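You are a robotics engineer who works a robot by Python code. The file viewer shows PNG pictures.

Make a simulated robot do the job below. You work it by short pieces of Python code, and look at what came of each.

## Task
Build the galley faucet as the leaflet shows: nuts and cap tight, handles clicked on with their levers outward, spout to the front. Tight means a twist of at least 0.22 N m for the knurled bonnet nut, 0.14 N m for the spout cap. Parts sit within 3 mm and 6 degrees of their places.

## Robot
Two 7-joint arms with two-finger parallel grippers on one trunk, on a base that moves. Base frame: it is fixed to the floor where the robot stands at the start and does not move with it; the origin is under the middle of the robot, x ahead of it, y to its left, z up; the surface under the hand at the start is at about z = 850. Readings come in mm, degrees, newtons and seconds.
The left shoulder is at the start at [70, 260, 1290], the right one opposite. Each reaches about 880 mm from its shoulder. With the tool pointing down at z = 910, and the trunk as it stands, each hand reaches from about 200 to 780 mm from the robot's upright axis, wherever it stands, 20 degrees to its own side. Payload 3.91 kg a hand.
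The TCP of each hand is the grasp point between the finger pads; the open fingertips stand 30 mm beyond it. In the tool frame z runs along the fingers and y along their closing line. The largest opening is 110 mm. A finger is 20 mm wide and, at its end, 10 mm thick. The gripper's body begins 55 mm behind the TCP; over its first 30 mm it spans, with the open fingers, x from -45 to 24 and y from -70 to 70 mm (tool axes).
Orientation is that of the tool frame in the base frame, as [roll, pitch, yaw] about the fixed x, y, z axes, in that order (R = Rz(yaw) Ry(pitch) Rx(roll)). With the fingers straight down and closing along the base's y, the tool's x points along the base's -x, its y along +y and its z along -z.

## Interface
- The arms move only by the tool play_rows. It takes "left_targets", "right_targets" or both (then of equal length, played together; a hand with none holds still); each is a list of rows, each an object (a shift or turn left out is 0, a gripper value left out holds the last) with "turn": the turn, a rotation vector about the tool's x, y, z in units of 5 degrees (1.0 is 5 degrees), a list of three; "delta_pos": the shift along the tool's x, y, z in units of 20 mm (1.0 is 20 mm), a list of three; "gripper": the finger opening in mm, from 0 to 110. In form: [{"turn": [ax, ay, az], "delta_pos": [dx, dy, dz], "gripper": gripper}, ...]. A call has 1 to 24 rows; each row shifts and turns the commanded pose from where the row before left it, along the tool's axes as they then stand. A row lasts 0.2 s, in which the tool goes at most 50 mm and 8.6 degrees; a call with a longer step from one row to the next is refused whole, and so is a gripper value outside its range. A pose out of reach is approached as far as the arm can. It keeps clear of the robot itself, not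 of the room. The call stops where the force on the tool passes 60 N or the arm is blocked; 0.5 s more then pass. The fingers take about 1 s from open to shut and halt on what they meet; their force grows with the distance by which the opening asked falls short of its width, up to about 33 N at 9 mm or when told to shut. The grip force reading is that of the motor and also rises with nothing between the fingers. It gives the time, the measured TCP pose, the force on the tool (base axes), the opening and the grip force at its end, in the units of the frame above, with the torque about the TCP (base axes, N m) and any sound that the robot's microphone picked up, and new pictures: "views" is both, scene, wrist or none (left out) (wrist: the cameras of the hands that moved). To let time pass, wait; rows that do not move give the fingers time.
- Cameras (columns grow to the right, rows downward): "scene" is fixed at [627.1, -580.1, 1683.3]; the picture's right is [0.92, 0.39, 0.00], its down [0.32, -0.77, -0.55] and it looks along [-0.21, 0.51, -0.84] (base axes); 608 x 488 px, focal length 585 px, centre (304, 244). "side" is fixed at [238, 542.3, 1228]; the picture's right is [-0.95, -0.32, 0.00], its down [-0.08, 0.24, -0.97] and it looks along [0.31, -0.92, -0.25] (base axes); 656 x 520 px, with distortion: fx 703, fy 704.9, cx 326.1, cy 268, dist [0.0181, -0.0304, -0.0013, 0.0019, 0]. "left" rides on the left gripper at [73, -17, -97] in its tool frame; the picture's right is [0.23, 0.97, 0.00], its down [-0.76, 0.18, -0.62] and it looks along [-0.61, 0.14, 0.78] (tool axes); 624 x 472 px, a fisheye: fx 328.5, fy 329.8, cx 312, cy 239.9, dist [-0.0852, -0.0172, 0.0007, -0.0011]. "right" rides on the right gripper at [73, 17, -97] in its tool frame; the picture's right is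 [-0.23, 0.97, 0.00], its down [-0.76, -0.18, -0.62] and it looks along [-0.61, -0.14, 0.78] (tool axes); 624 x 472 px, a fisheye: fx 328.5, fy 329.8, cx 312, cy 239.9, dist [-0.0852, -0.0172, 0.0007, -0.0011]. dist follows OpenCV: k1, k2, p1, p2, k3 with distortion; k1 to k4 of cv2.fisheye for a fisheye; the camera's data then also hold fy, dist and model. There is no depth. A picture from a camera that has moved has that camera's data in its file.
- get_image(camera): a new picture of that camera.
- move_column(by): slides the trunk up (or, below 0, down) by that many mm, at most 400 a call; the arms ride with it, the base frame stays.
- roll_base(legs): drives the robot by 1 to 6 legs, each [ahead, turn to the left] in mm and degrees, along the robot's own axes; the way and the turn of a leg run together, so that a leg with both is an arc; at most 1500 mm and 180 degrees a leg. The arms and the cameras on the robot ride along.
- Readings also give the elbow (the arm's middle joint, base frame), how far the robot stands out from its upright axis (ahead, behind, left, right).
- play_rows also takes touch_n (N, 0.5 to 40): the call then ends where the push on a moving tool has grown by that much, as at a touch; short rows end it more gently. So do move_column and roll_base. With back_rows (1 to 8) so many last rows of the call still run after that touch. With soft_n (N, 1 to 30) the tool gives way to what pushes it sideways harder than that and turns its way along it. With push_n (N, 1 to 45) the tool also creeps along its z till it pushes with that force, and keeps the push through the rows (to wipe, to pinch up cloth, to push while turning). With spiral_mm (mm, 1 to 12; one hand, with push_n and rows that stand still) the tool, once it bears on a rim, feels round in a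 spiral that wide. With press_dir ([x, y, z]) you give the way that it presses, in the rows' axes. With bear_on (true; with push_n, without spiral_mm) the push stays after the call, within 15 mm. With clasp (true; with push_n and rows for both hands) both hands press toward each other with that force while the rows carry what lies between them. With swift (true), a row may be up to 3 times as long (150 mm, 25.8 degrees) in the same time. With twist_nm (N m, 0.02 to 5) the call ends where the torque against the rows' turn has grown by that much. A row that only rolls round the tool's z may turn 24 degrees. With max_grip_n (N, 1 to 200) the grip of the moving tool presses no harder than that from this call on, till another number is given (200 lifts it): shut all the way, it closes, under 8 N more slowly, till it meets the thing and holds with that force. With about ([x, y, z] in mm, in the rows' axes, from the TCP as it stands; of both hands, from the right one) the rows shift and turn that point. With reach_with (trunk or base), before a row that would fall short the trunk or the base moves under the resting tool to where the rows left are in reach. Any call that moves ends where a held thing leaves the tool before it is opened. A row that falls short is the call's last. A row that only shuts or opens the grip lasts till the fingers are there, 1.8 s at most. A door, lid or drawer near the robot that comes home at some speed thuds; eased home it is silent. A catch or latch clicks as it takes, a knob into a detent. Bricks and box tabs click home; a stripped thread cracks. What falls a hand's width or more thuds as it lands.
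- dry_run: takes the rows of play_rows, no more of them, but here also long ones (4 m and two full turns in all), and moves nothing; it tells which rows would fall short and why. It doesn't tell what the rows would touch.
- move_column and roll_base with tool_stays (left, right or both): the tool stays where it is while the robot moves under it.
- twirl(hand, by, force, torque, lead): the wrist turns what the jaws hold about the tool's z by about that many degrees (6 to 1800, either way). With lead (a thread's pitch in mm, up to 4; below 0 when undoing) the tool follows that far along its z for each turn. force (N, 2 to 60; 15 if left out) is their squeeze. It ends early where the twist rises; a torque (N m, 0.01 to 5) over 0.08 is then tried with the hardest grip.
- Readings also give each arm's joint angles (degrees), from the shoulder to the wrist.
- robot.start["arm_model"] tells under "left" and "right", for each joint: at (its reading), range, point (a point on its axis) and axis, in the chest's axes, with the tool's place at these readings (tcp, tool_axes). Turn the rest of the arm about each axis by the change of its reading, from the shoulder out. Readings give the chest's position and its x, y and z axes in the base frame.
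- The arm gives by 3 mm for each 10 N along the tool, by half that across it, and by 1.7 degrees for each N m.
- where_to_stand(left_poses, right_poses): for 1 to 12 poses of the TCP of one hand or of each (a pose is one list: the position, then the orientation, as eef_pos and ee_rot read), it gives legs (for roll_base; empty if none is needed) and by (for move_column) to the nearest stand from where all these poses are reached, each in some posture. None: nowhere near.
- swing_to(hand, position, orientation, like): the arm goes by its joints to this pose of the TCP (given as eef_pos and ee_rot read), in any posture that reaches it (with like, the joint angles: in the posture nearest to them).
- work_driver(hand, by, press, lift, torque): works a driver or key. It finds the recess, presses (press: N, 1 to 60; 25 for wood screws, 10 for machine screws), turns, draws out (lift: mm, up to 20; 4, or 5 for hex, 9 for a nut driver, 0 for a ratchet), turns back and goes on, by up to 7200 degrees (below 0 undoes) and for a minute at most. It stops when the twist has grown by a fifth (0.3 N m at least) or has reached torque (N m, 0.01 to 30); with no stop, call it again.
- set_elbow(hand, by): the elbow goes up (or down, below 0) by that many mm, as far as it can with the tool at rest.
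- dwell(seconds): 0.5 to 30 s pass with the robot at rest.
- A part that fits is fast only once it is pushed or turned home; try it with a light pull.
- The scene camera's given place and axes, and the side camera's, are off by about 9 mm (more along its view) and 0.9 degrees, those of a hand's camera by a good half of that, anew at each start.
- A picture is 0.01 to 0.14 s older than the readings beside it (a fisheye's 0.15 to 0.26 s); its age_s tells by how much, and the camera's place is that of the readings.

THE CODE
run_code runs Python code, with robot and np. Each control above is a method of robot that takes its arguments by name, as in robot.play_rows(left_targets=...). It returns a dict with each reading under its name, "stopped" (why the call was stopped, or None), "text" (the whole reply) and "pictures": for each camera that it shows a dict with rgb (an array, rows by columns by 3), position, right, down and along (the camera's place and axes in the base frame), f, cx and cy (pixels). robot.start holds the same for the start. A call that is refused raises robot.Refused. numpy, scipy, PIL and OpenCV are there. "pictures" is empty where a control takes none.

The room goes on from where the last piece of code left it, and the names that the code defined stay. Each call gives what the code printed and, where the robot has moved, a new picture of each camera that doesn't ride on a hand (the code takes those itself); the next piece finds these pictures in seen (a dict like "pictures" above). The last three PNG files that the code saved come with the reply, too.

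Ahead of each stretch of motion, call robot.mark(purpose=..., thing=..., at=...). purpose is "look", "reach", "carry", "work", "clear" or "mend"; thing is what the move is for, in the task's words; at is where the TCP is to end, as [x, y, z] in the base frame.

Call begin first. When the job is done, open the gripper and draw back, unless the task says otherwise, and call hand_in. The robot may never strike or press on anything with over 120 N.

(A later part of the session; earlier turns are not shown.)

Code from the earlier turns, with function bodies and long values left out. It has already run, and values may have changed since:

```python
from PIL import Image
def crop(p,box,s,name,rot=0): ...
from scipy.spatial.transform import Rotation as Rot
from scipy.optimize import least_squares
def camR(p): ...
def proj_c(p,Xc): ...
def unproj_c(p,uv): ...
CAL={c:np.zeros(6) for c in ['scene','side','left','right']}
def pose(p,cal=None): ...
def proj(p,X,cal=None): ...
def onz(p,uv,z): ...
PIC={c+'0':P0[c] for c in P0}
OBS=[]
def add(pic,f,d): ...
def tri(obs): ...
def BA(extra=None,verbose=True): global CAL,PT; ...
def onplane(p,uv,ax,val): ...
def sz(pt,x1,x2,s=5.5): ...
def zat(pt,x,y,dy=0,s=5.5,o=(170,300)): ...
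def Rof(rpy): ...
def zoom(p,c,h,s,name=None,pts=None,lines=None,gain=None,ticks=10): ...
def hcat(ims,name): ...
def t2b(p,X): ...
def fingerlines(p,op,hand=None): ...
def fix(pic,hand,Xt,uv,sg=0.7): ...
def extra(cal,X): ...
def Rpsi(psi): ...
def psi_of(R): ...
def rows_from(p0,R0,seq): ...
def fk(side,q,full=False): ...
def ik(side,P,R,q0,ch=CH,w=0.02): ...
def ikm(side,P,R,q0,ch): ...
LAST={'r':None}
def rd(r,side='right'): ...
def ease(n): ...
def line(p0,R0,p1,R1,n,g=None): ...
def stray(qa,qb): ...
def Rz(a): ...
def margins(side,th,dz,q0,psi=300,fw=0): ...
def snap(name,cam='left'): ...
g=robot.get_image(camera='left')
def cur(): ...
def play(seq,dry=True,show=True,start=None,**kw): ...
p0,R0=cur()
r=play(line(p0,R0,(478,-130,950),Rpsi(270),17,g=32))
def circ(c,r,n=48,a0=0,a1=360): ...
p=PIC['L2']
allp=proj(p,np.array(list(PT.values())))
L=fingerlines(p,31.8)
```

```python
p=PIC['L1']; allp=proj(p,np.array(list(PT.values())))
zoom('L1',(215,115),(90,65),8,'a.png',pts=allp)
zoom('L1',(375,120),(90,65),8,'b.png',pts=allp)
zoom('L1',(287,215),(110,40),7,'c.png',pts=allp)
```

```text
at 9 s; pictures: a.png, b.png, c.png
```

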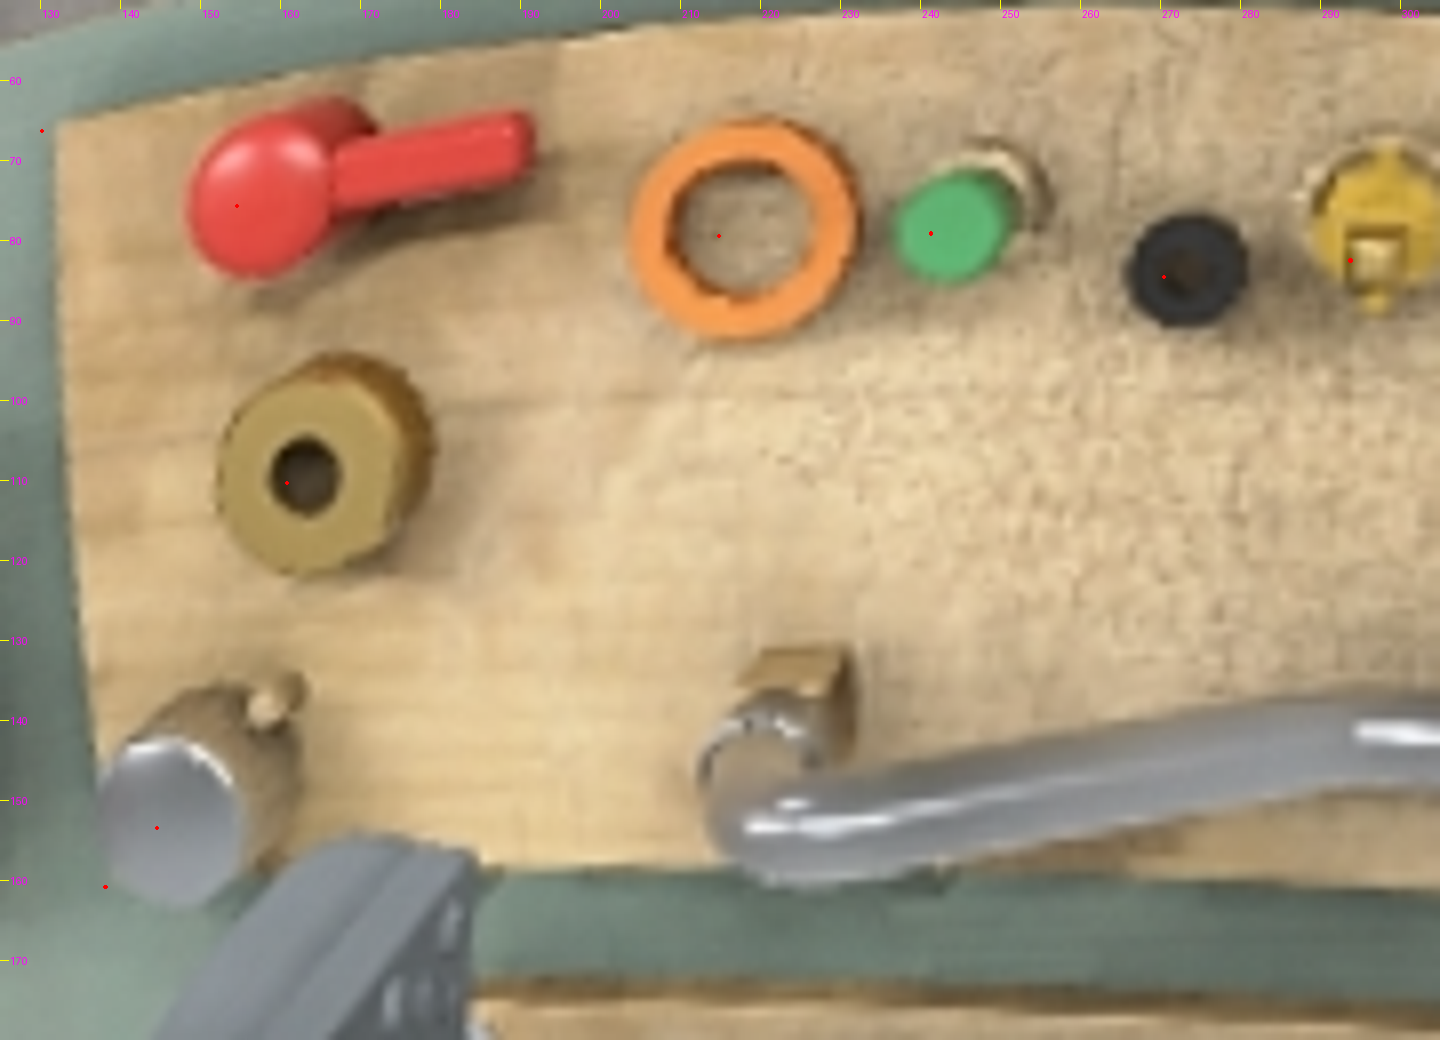

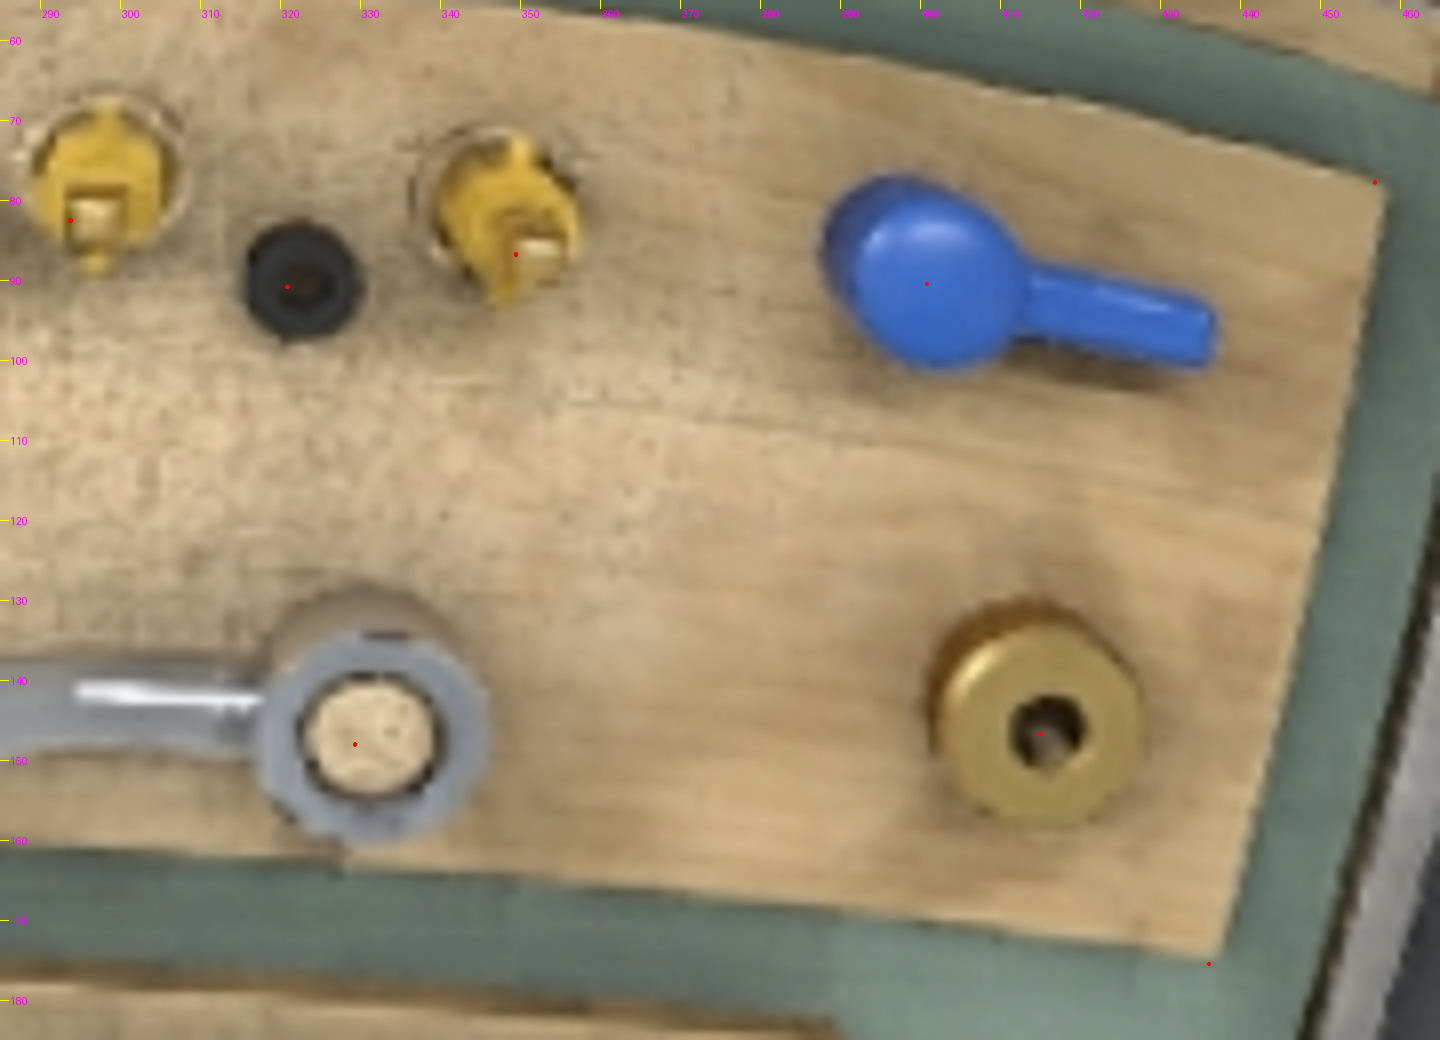

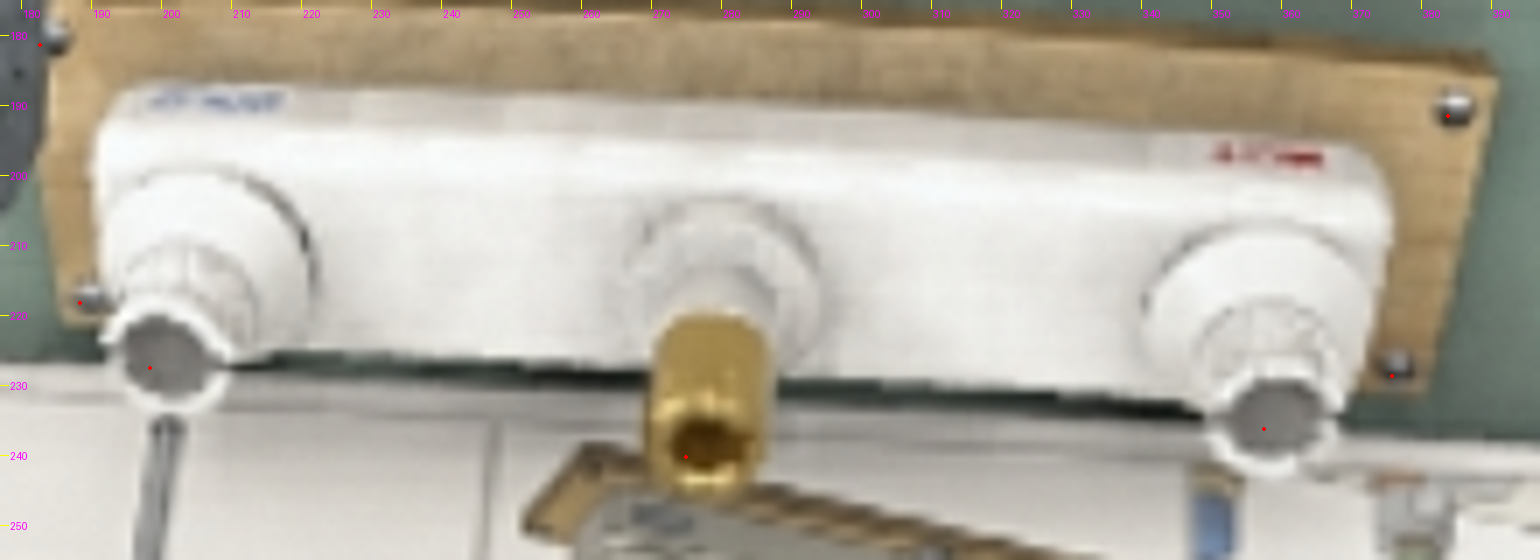

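```python
add('L1',lambda x,y:(125+x/8,50+y/8),dict(b_cf=(54,124),red=(259,197),ring=(745,229),green=(953,228),seal2=(1186,270),stem2=(1376,256),nut2=(306,476),cap=(173,822)))
add('L1',lambda x,y:(285+x/8,55+y/8),dict(seal1=(303,283),stem1=(539,254),blue=(938,281),b_hf=(1389,189),hub=(371,738),nut1=(1048,733),b_hb=(1222,960)))
add('L1',lambda x,y:(177+x/7,175+y/7),dict(s_cf=(53,38),s_cb=(91,298),s_hf=(1454,108),s_hb=(1394,366),cold=(167,356),post=(707,446),hot=(1275,417)))
add('L2',lambda x,y:(250+x/9,90+y/9),dict(seal1=(511,581),stem2=(983,427)))
add('L2',lambda x,y:(275+x/9,y/9),dict(seal2=(594,525),green=(982,106)))
add('L2',lambda x,y:(285+x/7,170+y/7),dict(stem1=(287,522),blue=(118,820)))
add('L2',lambda x,y:(141+x/7,95+y/7),dict(hub=(292,528)))
add('L2',lambda x,y:(x,y),dict(s_hf=(121.3,241.5)))
PIC['left0']['op']=110.2
MT=np.array([72.7,-17.3,-97.5])
MR=Rot.from_matrix([PIC[n]['Rt'].T@camR(PIC[n]) for n in ['left0','L1','L2']]).mean().as_matrix(); print(MR.round(4).tolist())
DP={}  # per picture pose corrections (base axes)
def pose(p,cal=None,dp=None):
    d=CAL[p['cam']] if cal is None else cal[p['cam']]
    R=camR(p); t=np.array(p['position'])+R@d[:3]; R=R@Rot.from_rotvec(np.radians(d[3:])).as_matrix()
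    e=dp if dp is not None else p.get('dp')
    if e is not None: t=t+e[:3]; R=Rot.from_rotvec(np.radians(e[3:])).as_matrix()@R
    return t,R
def proj(p,X,cal=None,dp=None):
    if isinstance(p,str): p=PIC[p]
    t,R=pose(p,cal,dp); return proj_c(p,(np.atleast_2d(X)-t)@R)
def camT(d=None):
    d=CAL['left'] if d is None else d
    return MT+MR@d[:3], MR@Rot.from_rotvec(np.radians(d[3:])).as_matrix()
def projT(X,d=None):
    t,R=camT(d); return proj_c(PIC['L1'],(np.atleast_2d(X)-t)@R)
def toolpose(p):
    if isinstance(p,str): p=PIC[p]
    t,R=pose(p); tt,RR=camT(); Rt=R@RR.T; return t-Rt@tt,Rt
FT=[(110.2,1,1,(436.3,204.5),.6),(110.2,-1,1,(420,238),1.2),(110.2,1,-1,(184,156.2),.6),(110.2,-1,-1,(183.3,195),1.2),(31.8,1,-1,(275,170),.6),(31.8,1,1,(355.3,185.6),.6),(31.8,-1,1,(343,224),1.0)]
FG=np.array([0.,10,30])
from scipy.sparse import lil_matrix
def BA2(verbose=True,sp=0.6,sr=0.1):
    global CAL,PT,FG
    names=sorted({o[1] for o in OBS if sum(1 for q in OBS if q[1]==o[1])>1})
    X0=np.array([PT[n] if n in PT else tri([(o[0],o[2]) for o in OBS if o[1]==n]) for n in names])
    cams=['scene','side','left','right']
    sig={'scene':[5,5,8,.55,.55,.55],'side':[5,5,8,.55,.55,.55],'left':[3,3,5,.4,.4,.4],'right':[3,3,5,.4,.4,.4]}
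    ob=[o for o in OBS if o[1] in names]
    pics=sorted({o[0] for o in ob}); mv=[pc for pc in pics if PIC[pc]['cam']=='left']
    grp={pc:([names.index(o[1]) for o in ob if o[0]==pc],np.array([o[2] for o in ob if o[0]==pc])) for pc in pics}
    n0=27+6*len(mv)
    def res(v):
        cal={c:v[6*i:6*i+6] for i,c in enumerate(cams)}; fg=v[24:27]; dp={pc:v[27+6*i:33+6*i] for i,pc in enumerate(mv)}; X=v[n0:].reshape(-1,3); Xd=dict(zip(names,X))
        r=[(cal[c]/sig[c]) for c in cams]+[(fg-[0,10,30])/[1,.4,.6]]
        for pc in mv: r.append(dp[pc]/(np.array([sp]*3+[sr]*3)*(3 if pc=='left0' else 1)))
        for pc,(ii,uv) in grp.items(): r.append(((proj(PIC[pc],X[ii],cal,dp.get(pc))-uv)/0.4).ravel())
        Q=np.array([(sx*fg[1],sy*(op/2+fg[0]),fg[2]) for op,sx,sy,uv,sg in FT])
        r.append(((projT(Q,cal['left'])-np.array([f[3] for f in FT]))/np.array([f[4] for f in FT])[:,None]).ravel())
        r.append(np.array([Xd[a][2]-Xd[b][2] for a,b in [('hot','cold'),('b_hf','b_cf'),('b_hb','b_hf'),('s_hf','s_cf'),('s_hf','s_hb'),('blue','red'),('nut1','nut2'),('seal1','seal2'),('stem1','stem2')]])/0.3)
        r.append(((Xd['hot']+Xd['cold'])/2-Xd['post'])[:2]/0.2)
        return np.concatenate(r)
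    v0=np.r_[np.concatenate([CAL[c] for c in cams]),FG,np.concatenate([PIC[pc].get('dp',np.zeros(6)) for pc in mv]),X0.ravel()]
    s=least_squares(res,v0,loss='soft_l1',f_scale=2,max_nfev=25)
    CAL={c:s.x[6*i:6*i+6] for i,c in enumerate(cams)}; FG=s.x[24:27]; PT.update(dict(zip(names,s.x[n0:].reshape(-1,3))))
    for i,pc in enumerate(mv): PIC[pc]['dp']=s.x[27+6*i:33+6*i]
    sd=np.sqrt(np.diag(np.linalg.inv(s.jac.T@s.jac)))
    print('left',CAL['left'],sd[12:18],'FG',FG,sd[24:27],'cost',s.cost)
    if verbose:
        for pc in mv: print(pc,'dp',PIC[pc]['dp'],' reading-minus-cam',PIC[pc]['tcp']-toolpose(pc)[0])
        for i,n in enumerate(names): print(n,PT[n],sd[n0+3*i:n0+3+3*i],' '.join(f"{np.linalg.norm(proj(PIC[o[0]],PT[n])[0]-o[2]):.1f}" for o in ob if o[1]==n))
        print((projT(np.array([(sx*FG[1],sy*(op/2+FG[0]),FG[2]) for op,sx,sy,uv,sg in FT]))-np.array([f[3] for f in FT])).round(1).tolist())
BA2()
```

```text
[[0.2293, -0.762, -0.6056], [0.9733, 0.1791, 0.1433], [-0.0007, -0.6223, 0.7828]]
left [ 0.68 -2.07  9.49  0.45 -0.14  0.76] [0.4  0.55 0.88 0.16 0.15 0.12] FG [ 0.88  9.8  29.97] [0.22 0.18 0.59] cost 63.7817074922125
L1 dp [-0.23 -0.82 -0.28 -0.06  0.03  0.03]  reading-minus-cam [-0.85  1.91 -0.59]
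L2 dp [ 0.21  0.35  0.21  0.03  0.02 -0.07]  reading-minus-cam [-0.39  0.72 -0.59]
left0 dp [-0.02  1.25 -0.3  -0.03  0.23 -0.08]  reading-minus-cam [-1.51  0.55 -0.03]
b_cb [ 579.45 -386.17  857.33] [1.17 1.26 2.09] 0.6 0.8
b_cf [ 431.19 -386.67  858.34] [0.95 1.13 1.54] 0.3 0.4 0.1 0.4 0.5
b_hb [579.28  44.7  858.51] [0.99 1.2  1.57] 0.1 0.5 0.4 0.5
b_hf [431.22  44.35 858.43] [0.85 1.13 1.55] 0.3 0.3 0.2 0.7
blue [462.86 -37.1  880.55] [0.67 0.83 1.39] 0.2 0.3 0.1 1.0 0.2 0.3
cap [ 558.16 -359.11  880.97] [0.97 1.07 1.58] 0.4 0.6 0.5 0.2 0.4
cold [ 646.15 -273.8   922.5 ] [1.02 0.95 1.47] 0.2 0.1 0.9 0.3 0.2
green [ 462.99 -219.44  888.6 ] [0.65 0.69 1.4 ] 0.6 0.2 0.8 0.3 0.1 0.2
hot [646.29 -68.96 922.37] [0.97 0.91 1.46] 0.2 0.3 0.7 0.2 0.3
hub [ 547.11 -113.3   881.81] [0.71 0.73 1.44] 0.3 0.2 0.5 0.1 0.2 0.4
nut1 [535.47  -3.64 874.44] [0.79 0.95 1.46] 0.3 0.1 0.2 0.1 0.4
nut2 [ 500.21 -330.07  874.38] [0.85 0.97 1.47] 0.6 0.4 0.7 0.3 0.2
post [ 646.08 -171.33  940.62] [0.94 0.84 1.45] 0.2 0.7 0.5
red [ 449.78 -334.11  880.7 ] [0.84 0.98 1.41] 0.8 0.2 0.5 0.5 0.1
ring [ 465.92 -256.71  865.87] [0.78 0.8  1.63] 0.2 0.5 0.4 0.3
s_cb [ 678.12 -313.7   858.37] [1.24 1.12 1.92] 0.3 0.4 0.3
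s_cf [ 613.86 -313.96  858.85] [1.01 1.02 1.6 ] 0.4 0.4 0.3 0.2 0.1
s_hb [677.81 -28.71 858.87] [1.13 1.09 1.61] 0.3 0.2 0.2 0.7
s_hf [613.64 -28.51 858.96] [0.92 0.96 1.58] 0.3 0.2 0.4 0.3 0.5 0.4
seal1 [ 478.75 -128.88  868.25] [0.64 0.69 1.5 ] 0.3 0.1 0.3 0.2
seal2 [ 473.72 -187.95  868.25] [0.64 0.66 1.5 ] 0.2 0.4 0.2 0.4 0.2
stem1 [ 462.59 -101.05  910.04] [0.6  0.71 1.28] 0.3 0.3 0.4 1.2 0.1 0.2
stem2 [ 462.63 -159.38  910.  ] [0.6  0.64 1.28] 0.5 0.4 0.8 0.2 0.3 0.0
[[-0.1, 0.3], [0.1, 0.3], [0.1, -0.1], [-0.3, 0.8], [0.2, -0.2], [0.2, -0.1], [-0.1, -0.6]]
at 9 s; pictures: none, as the robot has not moved
```

```python
from scipy.ndimage import map_coordinates, gaussian_filter
def edges(p,pts,nrm,w=3,sign=0,ch=None,sm=0.6):
    img=p['rgb'].astype(float); s=np.arange(-w,w+.01,.1)
    if ch is not None: img=(img@np.array(ch,float))[...,None]
    U=pts[:,None,0]+s*nrm[:,None,0]-.5; V=pts[:,None,1]+s*nrm[:,None,1]-.5
    prof=np.stack([map_coordinates(gaussian_filter(img[...,k],sm),[V,U],order=3,mode='nearest') for k in range(img.shape[2])],-1)
    g=np.gradient(prof,axis=1)*10
    sc=np.linalg.norm(g,axis=-1) if sign==0 else sign*g.mean(-1)
    i=sc.argmax(1); ok=(i>0)&(i<len(s)-1)
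    return pts+s[i][:,None]*nrm, sc.max(1)*ok
def fitcirc(p,c,r,arcs=((0,360),),w=3,sign=0,ch=None,free='xyr',tool=False,it=3,thr=4):
    if isinstance(p,str): p=PIC[p]
    pj=(lambda X:projT(X)) if tool else (lambda X:proj(p,X))
    t,R=camT() if tool else pose(p)
    v=np.r_[np.array(c,float),r]; idx=['xyzr'.index(k) for k in free]
    for k in range(it):
        C=np.vstack([circ(v[:3],v[3],max(4,int((b-a)/5)),a,b) for a,b in arcs])
        C2=C.copy(); C2[:,:2]=v[:2]+(C[:,:2]-v[:2])*1.01
        a=np.arctan2(C[:,1]-v[1],C[:,0]-v[0]); Tn=pj(C+0.05*np.c_[-np.sin(a),np.cos(a),0*a])-pj(C)
        n=np.c_[Tn[:,1],-Tn[:,0]]; n/=np.linalg.norm(n,axis=1)[:,None]; n*=np.sign(((pj(C2)-pj(C))*n).sum(1))[:,None]
        E,sc=edges(p,pj(C),n,w if k==0 else min(w,1.8),sign,ch); E=E[sc>thr]
        d=unproj_c(p,E)@R.T
        def f(x):
            u=v.copy();u[idx]=x; Q=t+d*((u[2]-t[2])/d[:,2])[:,None]; return np.linalg.norm(Q[:,:2]-u[:2],axis=1)-u[3]
        s=least_squares(f,v[idx],loss='cauchy',f_scale=0.2); v[idx]=s.x
    return v,E,float(np.median(np.abs(s.fun)))
for n in ['seal1','seal2']:
    v,E,e=fitcirc('L2',PT[n],4); print(n,'hole',v,e)
    v,E,e=fitcirc('L2',PT[n],8.2,arcs=[(-10,190)]); print(n,'outer',v,e)
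pa,Ra=toolpose('L2'); print(pa,Rot.from_matrix(Ra).as_euler('xyz',degrees=True))
tgt=np.r_[PT['seal1'][:2],868.2-5+30]
robot.mark(purpose='reach',thing='first seal',at=tgt.round(1).tolist())
r=play(line(pa,Ra,tgt,Rpsi(270),7,g=25),start=(pa,Ra))
p=snap('L3'); print(toolpose('L3')[0])
v,E,e=fitcirc('L3',PT['seal1'],4,w=5); print(v,e)
zoom('L3',(315,185),(70,55),9,'a.png',pts=E,lines=[proj(p,circ(PT['seal1'],8.2)),proj(p,circ(PT['seal1']-[0,0,10],8.2))])
```

```text
seal1 hole [ 478.83 -128.81  868.25    4.14] 0.0642283198625977
seal1 outer [ 478.83 -128.82  868.25    8.87] 0.11674460162176992
seal2 hole [ 473.83 -187.89  868.25    4.3 ] 0.05542074784988893
seal2 outer [ 473.61 -187.52  868.25    8.64] 0.11053470036448054
[ 477.19 -131.92  949.89] [-179.88    0.25  -90.06]
t=10.4 pos=[478.8, -128.0, 892.9] rot=[179.9, 0.1, -89.9] F=[-0.9, -0.1, 0.4] T=[-0.02, 0.02, -0.01] op=24.8 gf=0.0 q=[91.8, 34.2, -125.0, 116.3, -58.3, -12.9, -55.9] stop=None
   >> left joints allow a turn about the tool's z of: [120.0, -230.0]
L3 cam in tool [ 73.26 -18.   -97.36] False
[ 479.93 -128.44  892.77]
[ 480.01 -128.31  868.25    4.05] 0.04976633035621303
at 10 s; pictures: scene, side, a.png
```

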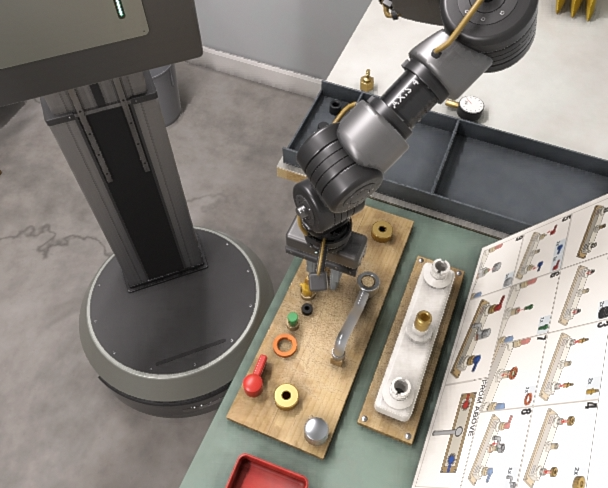

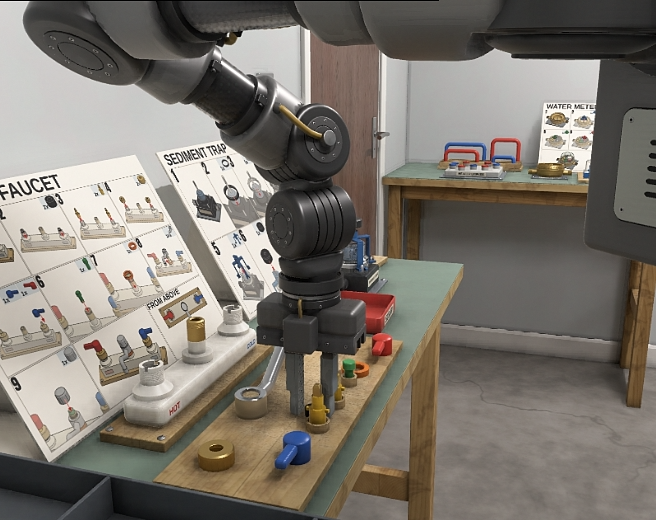

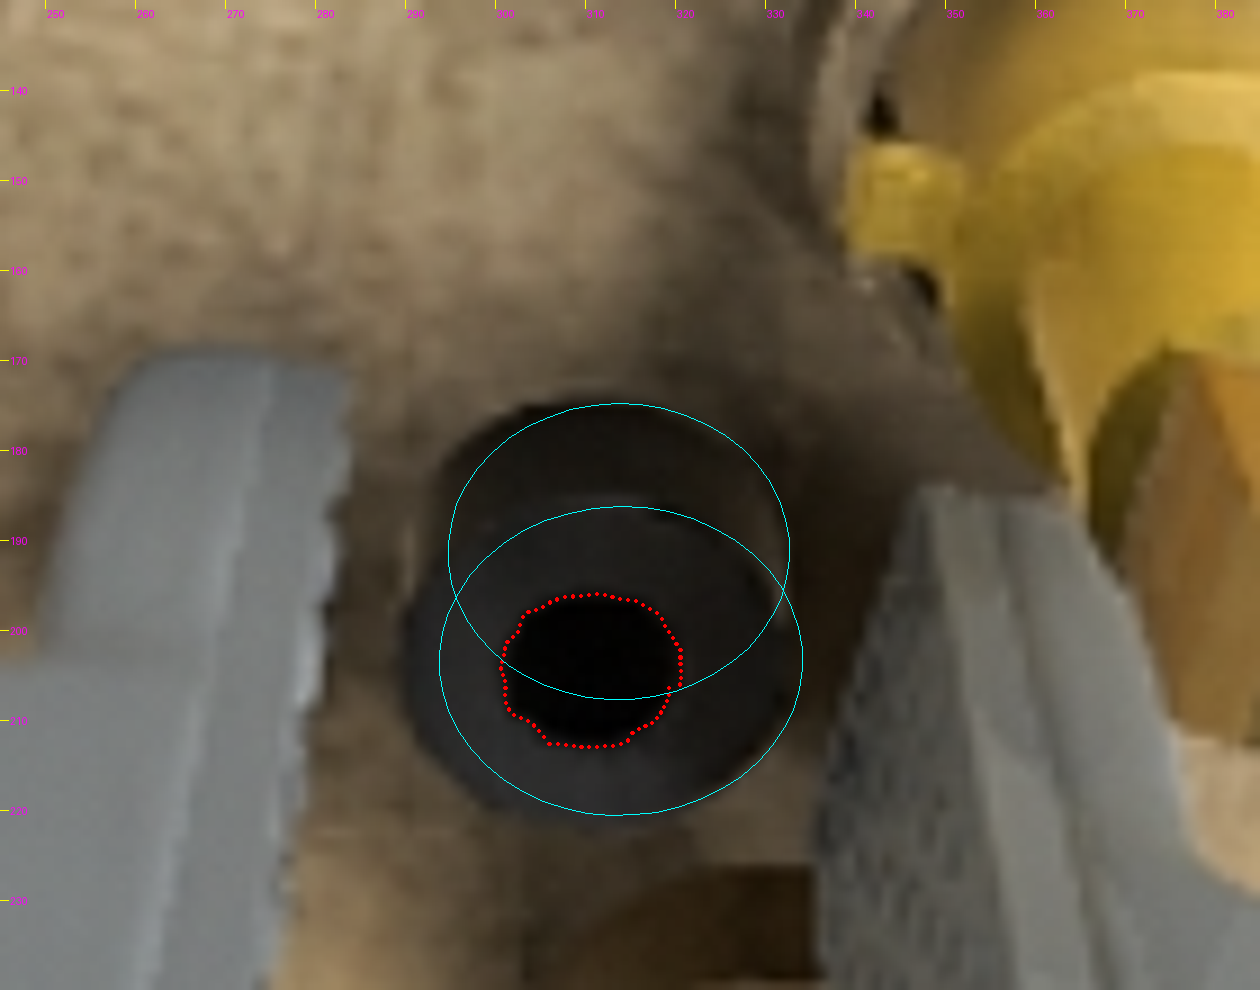

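```python
CMD={'p':tgt.copy(),'R':Rpsi(270)}
def go(seq,**kw):
    r=play(seq,start=(CMD['p'],CMD['R']),**kw); CMD['p']=np.array(seq[-1][0],float); CMD['R']=seq[-1][1]; return r
def to(p,psi=None,n=5,g=None):
    R=CMD['R'] if psi is None else (Rpsi(psi) if np.isscalar(psi) else psi)
    return line(CMD['p'],CMD['R'],p,R,n,g)
def grip(g,n=1,**kw):
    rows=[{'gripper':float(g)}]*n
    r=robot.play_rows(left_targets=rows,**kw); rd(r,'left'); return r
def arc(p1,psi1=None,up=20,h0=70,h1=30,n=None,g=None,g_at=0.0,v=26,p0=None,psi0=None,turn=(0.12,0.92)):
    p0=CMD['p'] if p0 is None else np.array(p0,float); p1=np.array(p1,float)
    a0=psi_of(CMD['R']) if psi0 is None else psi0; a1=a0 if psi1 is None else psi1
    A=p0+[0,0,up]; B=A+[0,0,h0]; C=p1+[0,0,h1]
    u=np.linspace(0,1,300)[:,None]
    pts=np.vstack([p0+(A-p0)*u[::10][:-1],(1-u)**3*A+3*(1-u)**2*u*B+3*(1-u)*u**2*C+u**3*p1])
    sl=np.r_[0,np.cumsum(np.linalg.norm(np.diff(pts,axis=0),axis=1))]+np.arange(len(pts))*1e-9; L=sl[-1]
    f0=max(turn[0],up/L)
    def mk(n):
        out=[]
        for s in ease(n):
            P=np.array([np.interp(s*L,sl,pts[:,k]) for k in range(3)]); w=np.clip((s-f0)/(turn[1]-f0),0,1)
            out.append((P,a0+(a1-a0)*w,g if (g is not None and s>=g_at) else None))
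        return out
    n=n or max(5,int(np.ceil(L/v))+2)
    while np.abs(np.diff([a0]+[o[1] for o in mk(n)])).max()>8.4 and n<60: n+=1
    return [(P,Rpsi(a),gg) for P,a,gg in mk(n)]
def snapc(name):
    p=snap(name); p['cmd']=(CMD['p'].copy(),CMD['R'].copy())
    print('   cam-derived tool',toolpose(p)[0],'reading',p['tcp'],'cmd',CMD['p']); return p
PIC['L3']['cmd']=(CMD['p'].copy(),CMD['R'].copy())
robot.mark(purpose='reach',thing='first seal',at=CMD['p'].round(1).tolist())
r=grip(0,max_grip_n=15)
p=snapc('L4')
assert 12<r['left_opening']<19
tg=np.r_[PT['hot'][:2],983]
robot.mark(purpose='carry',thing='first seal to the hot well',at=[646.3,-69,954])
seq=arc(tg,up=22,h0=75,h1=22); print(np.array([s[0] for s in seq]).round(0).tolist())
r=go(seq)
p=snapc('L5'); Image.fromarray(p['rgb']).resize((1248,944),Image.BICUBIC).save('a.png')
zoom('L5',(315,175),(70,60),9,'b.png',lines=[proj(p,circ(PT['hot'],9.3)),proj(p,circ(PT['hot'],13.3))])
Image.fromarray(PIC['L4']['rgb']).resize((1248,944),Image.BICUBIC).save('c.png')
```

```text
t=11.8 pos=[478.8, -128.4, 893.6] rot=[-180.0, -0.3, -90.0] F=[-0.3, -0.2, -0.3] T=[-0.01, 0.03, 0.02] op=16.7 gf=16.1 q=[91.9, 34.5, -125.0, 116.7, -58.3, -13.3, -55.8] stop=None
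   >> left joints allow a turn about the tool's z of: [120.0, -230.0]
L4 cam in tool [ 72.61 -16.1  -97.42] False
   cam-derived tool [ 478.09 -128.07  893.61] reading [ 478.8 -128.4  893.6] cmd [ 478.75 -128.88  893.2 ]
[[479.0, -129.0, 902.0], [479.0, -129.0, 916.0], [483.0, -127.0, 935.0], [496.0, -123.0, 953.0], [516.0, -116.0, 968.0], [539.0, -107.0, 978.0], [564.0, -98.0, 986.0], [588.0, -90.0, 990.0], [610.0, -82.0, 992.0], [628.0, -76.0, 992.0], [641.0, -71.0, 989.0], [646.0, -69.0, 983.0]]
t=14.8 pos=[648.4, -66.7, 983.3] rot=[-180.0, -0.3, -89.9] F=[0.3, -0.2, 0.5] T=[-0.02, 0.0, 0.01] op=16.7 gf=15.7 q=[105.7, 52.2, -125.0, 100.9, -66.1, 5.2, -87.0] stop=None
   >> left joints allow a turn about the tool's z of: [90.0, -260.0]
L5 cam in tool [ 74.13 -15.77 -96.01] False
   cam-derived tool [647.2  -67.92 981.92] reading [648.4 -66.7 983.3] cmd [646.29 -68.96 983.  ]
at 15 s; pictures: scene, side, a.png, b.png, c.png
```

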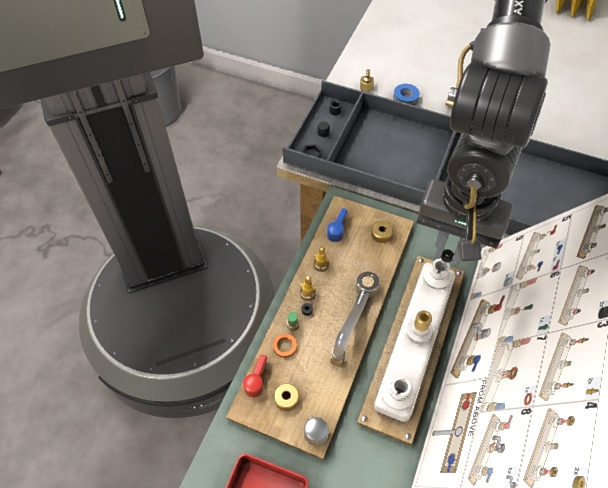

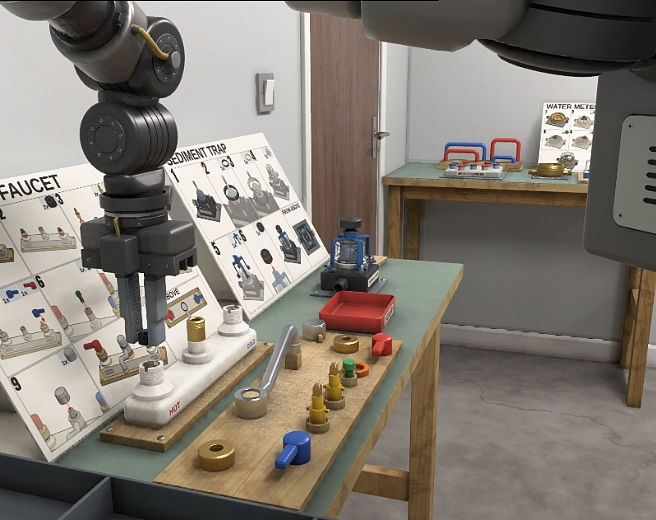

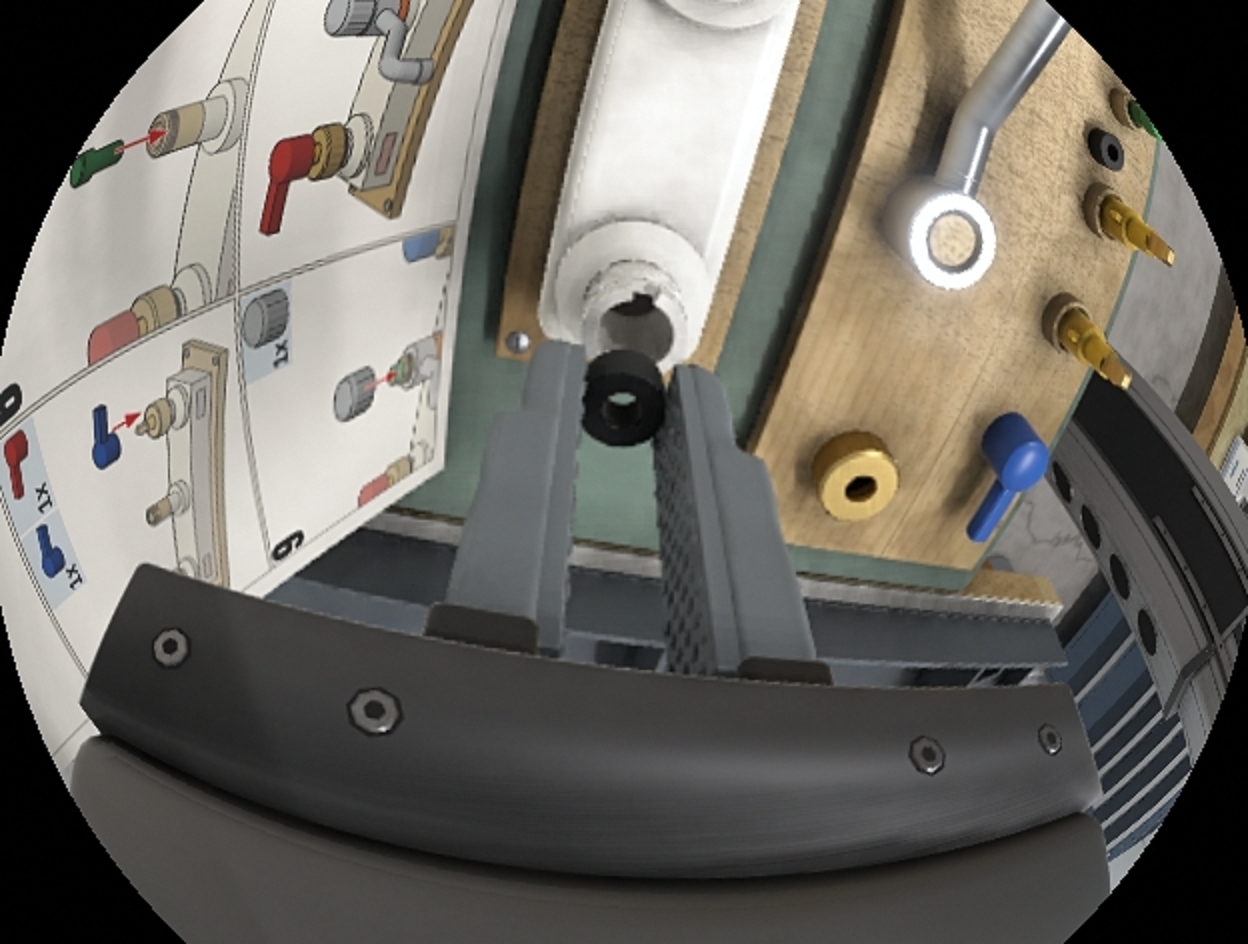

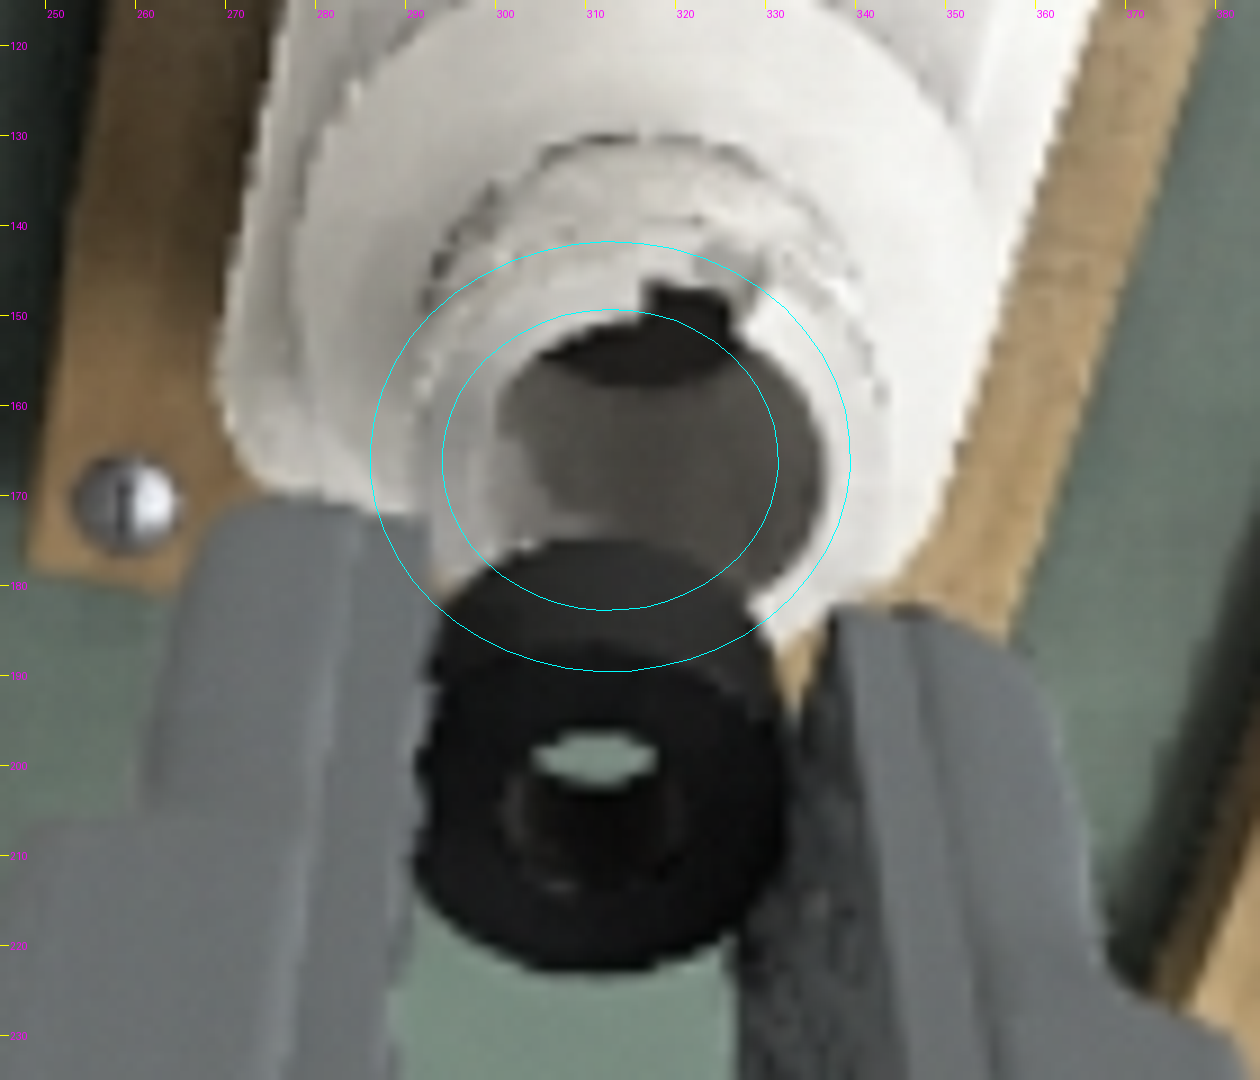

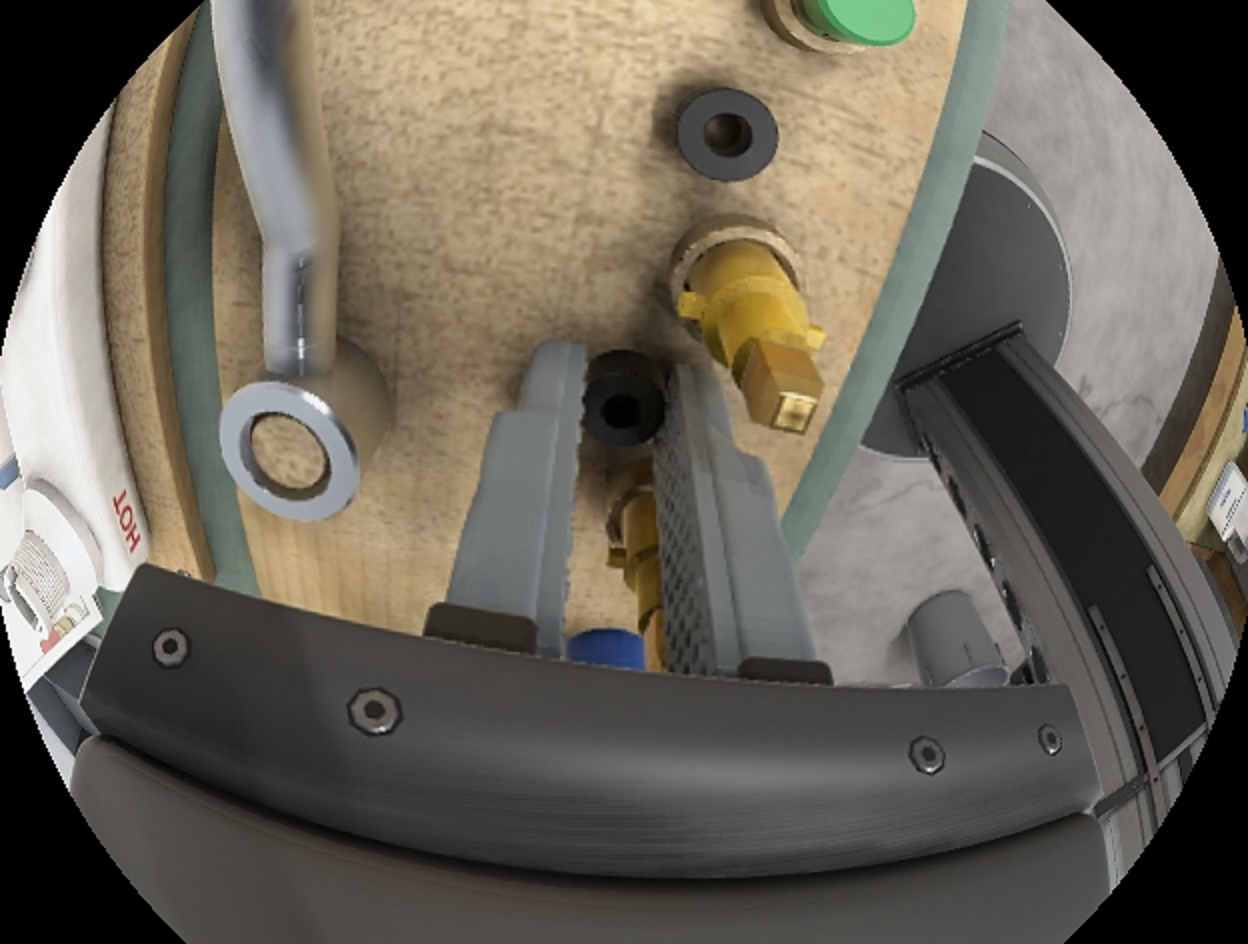

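```python
def setobs(pic,name,uv):
    global OBS
    OBS=[o for o in OBS if not(o[0]==pic and o[1]==name)]+[(pic,name,np.array(uv,float))]
def meas(pic,name,r,use=True,c=None,**kw):
    v,E,e=fitcirc(pic,PT[name] if c is None else c,r,**kw); uv=proj(pic,v[:3])[0]
    print(pic,name,v,round(e,2),uv)
    if use: setobs(pic,name,uv)
    h=int(np.abs(E-uv).max()+8); s=max(2,int(150/h))
    return zoom(pic,uv,h,s,pts=E,lines=[proj(pic,circ(v[:3],v[3]))],ticks=20)
ims=[meas('L5','hot',9.3,c=PT['hot']+[-2.2,0.7,0],arcs=[(120,245),(290,345)],w=3,sign=1),
 meas('L5','nut1',6.9,w=4,sign=1),meas('L5','seal2',4.2,w=3,sign=1,c=onz(PIC['L5'],(555,75.5),868.25)),meas('L5','hub',11,w=4,sign=1)]
hcat(ims,'a.png')
ims=[meas('L4','seal2',4.2,w=4,sign=1),meas('L4','hub',18.2,w=4,arcs=[(-30,130)]),meas('L2','hub',18.2,w=4,arcs=[(-60,130)]),meas('L1','hub',18.2,w=2,arcs=[(-60,130)],use=False)]
hcat(ims,'b.png')
hcat([zoom('L5',(560,160),(40,45),7,pts=proj('L5',[PT['stem1'],PT['stem2']])),zoom('L5',(505,235),(30,45),7,pts=proj('L5',PT['blue'])),zoom('L4',(395,200),(25,45),7,pts=proj('L4',PT['stem2']))],'c.png')
```

```text
L5 hot [643.87 -68.6  922.37   9.71] 0.05 [317.41 168.03]
L5 nut1 [532.82  -3.38 874.44   6.96] 0.1 [430.66 244.63]
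L5 seal2 [ 468.82 -189.17  868.25    4.03] 0.01 [556.53  76.46]
L5 hub [ 543.9  -113.44  881.81   11.69] 0.08 [477.64 120.99]
L4 seal2 [ 472.19 -187.32  868.25    4.36] 0.07 [364.08  67.56]
L4 hub [ 548.55 -110.34  881.81   17.58] 0.08 [141.44 229.33]
L2 hub [ 547.41 -112.88  881.81   17.86] 0.2 [181.79 171.16]
L1 hub [ 546.85 -113.38  881.81   18.34] 0.25 [331.3  146.86]
at 15 s; pictures: a.png, b.png, c.png
```

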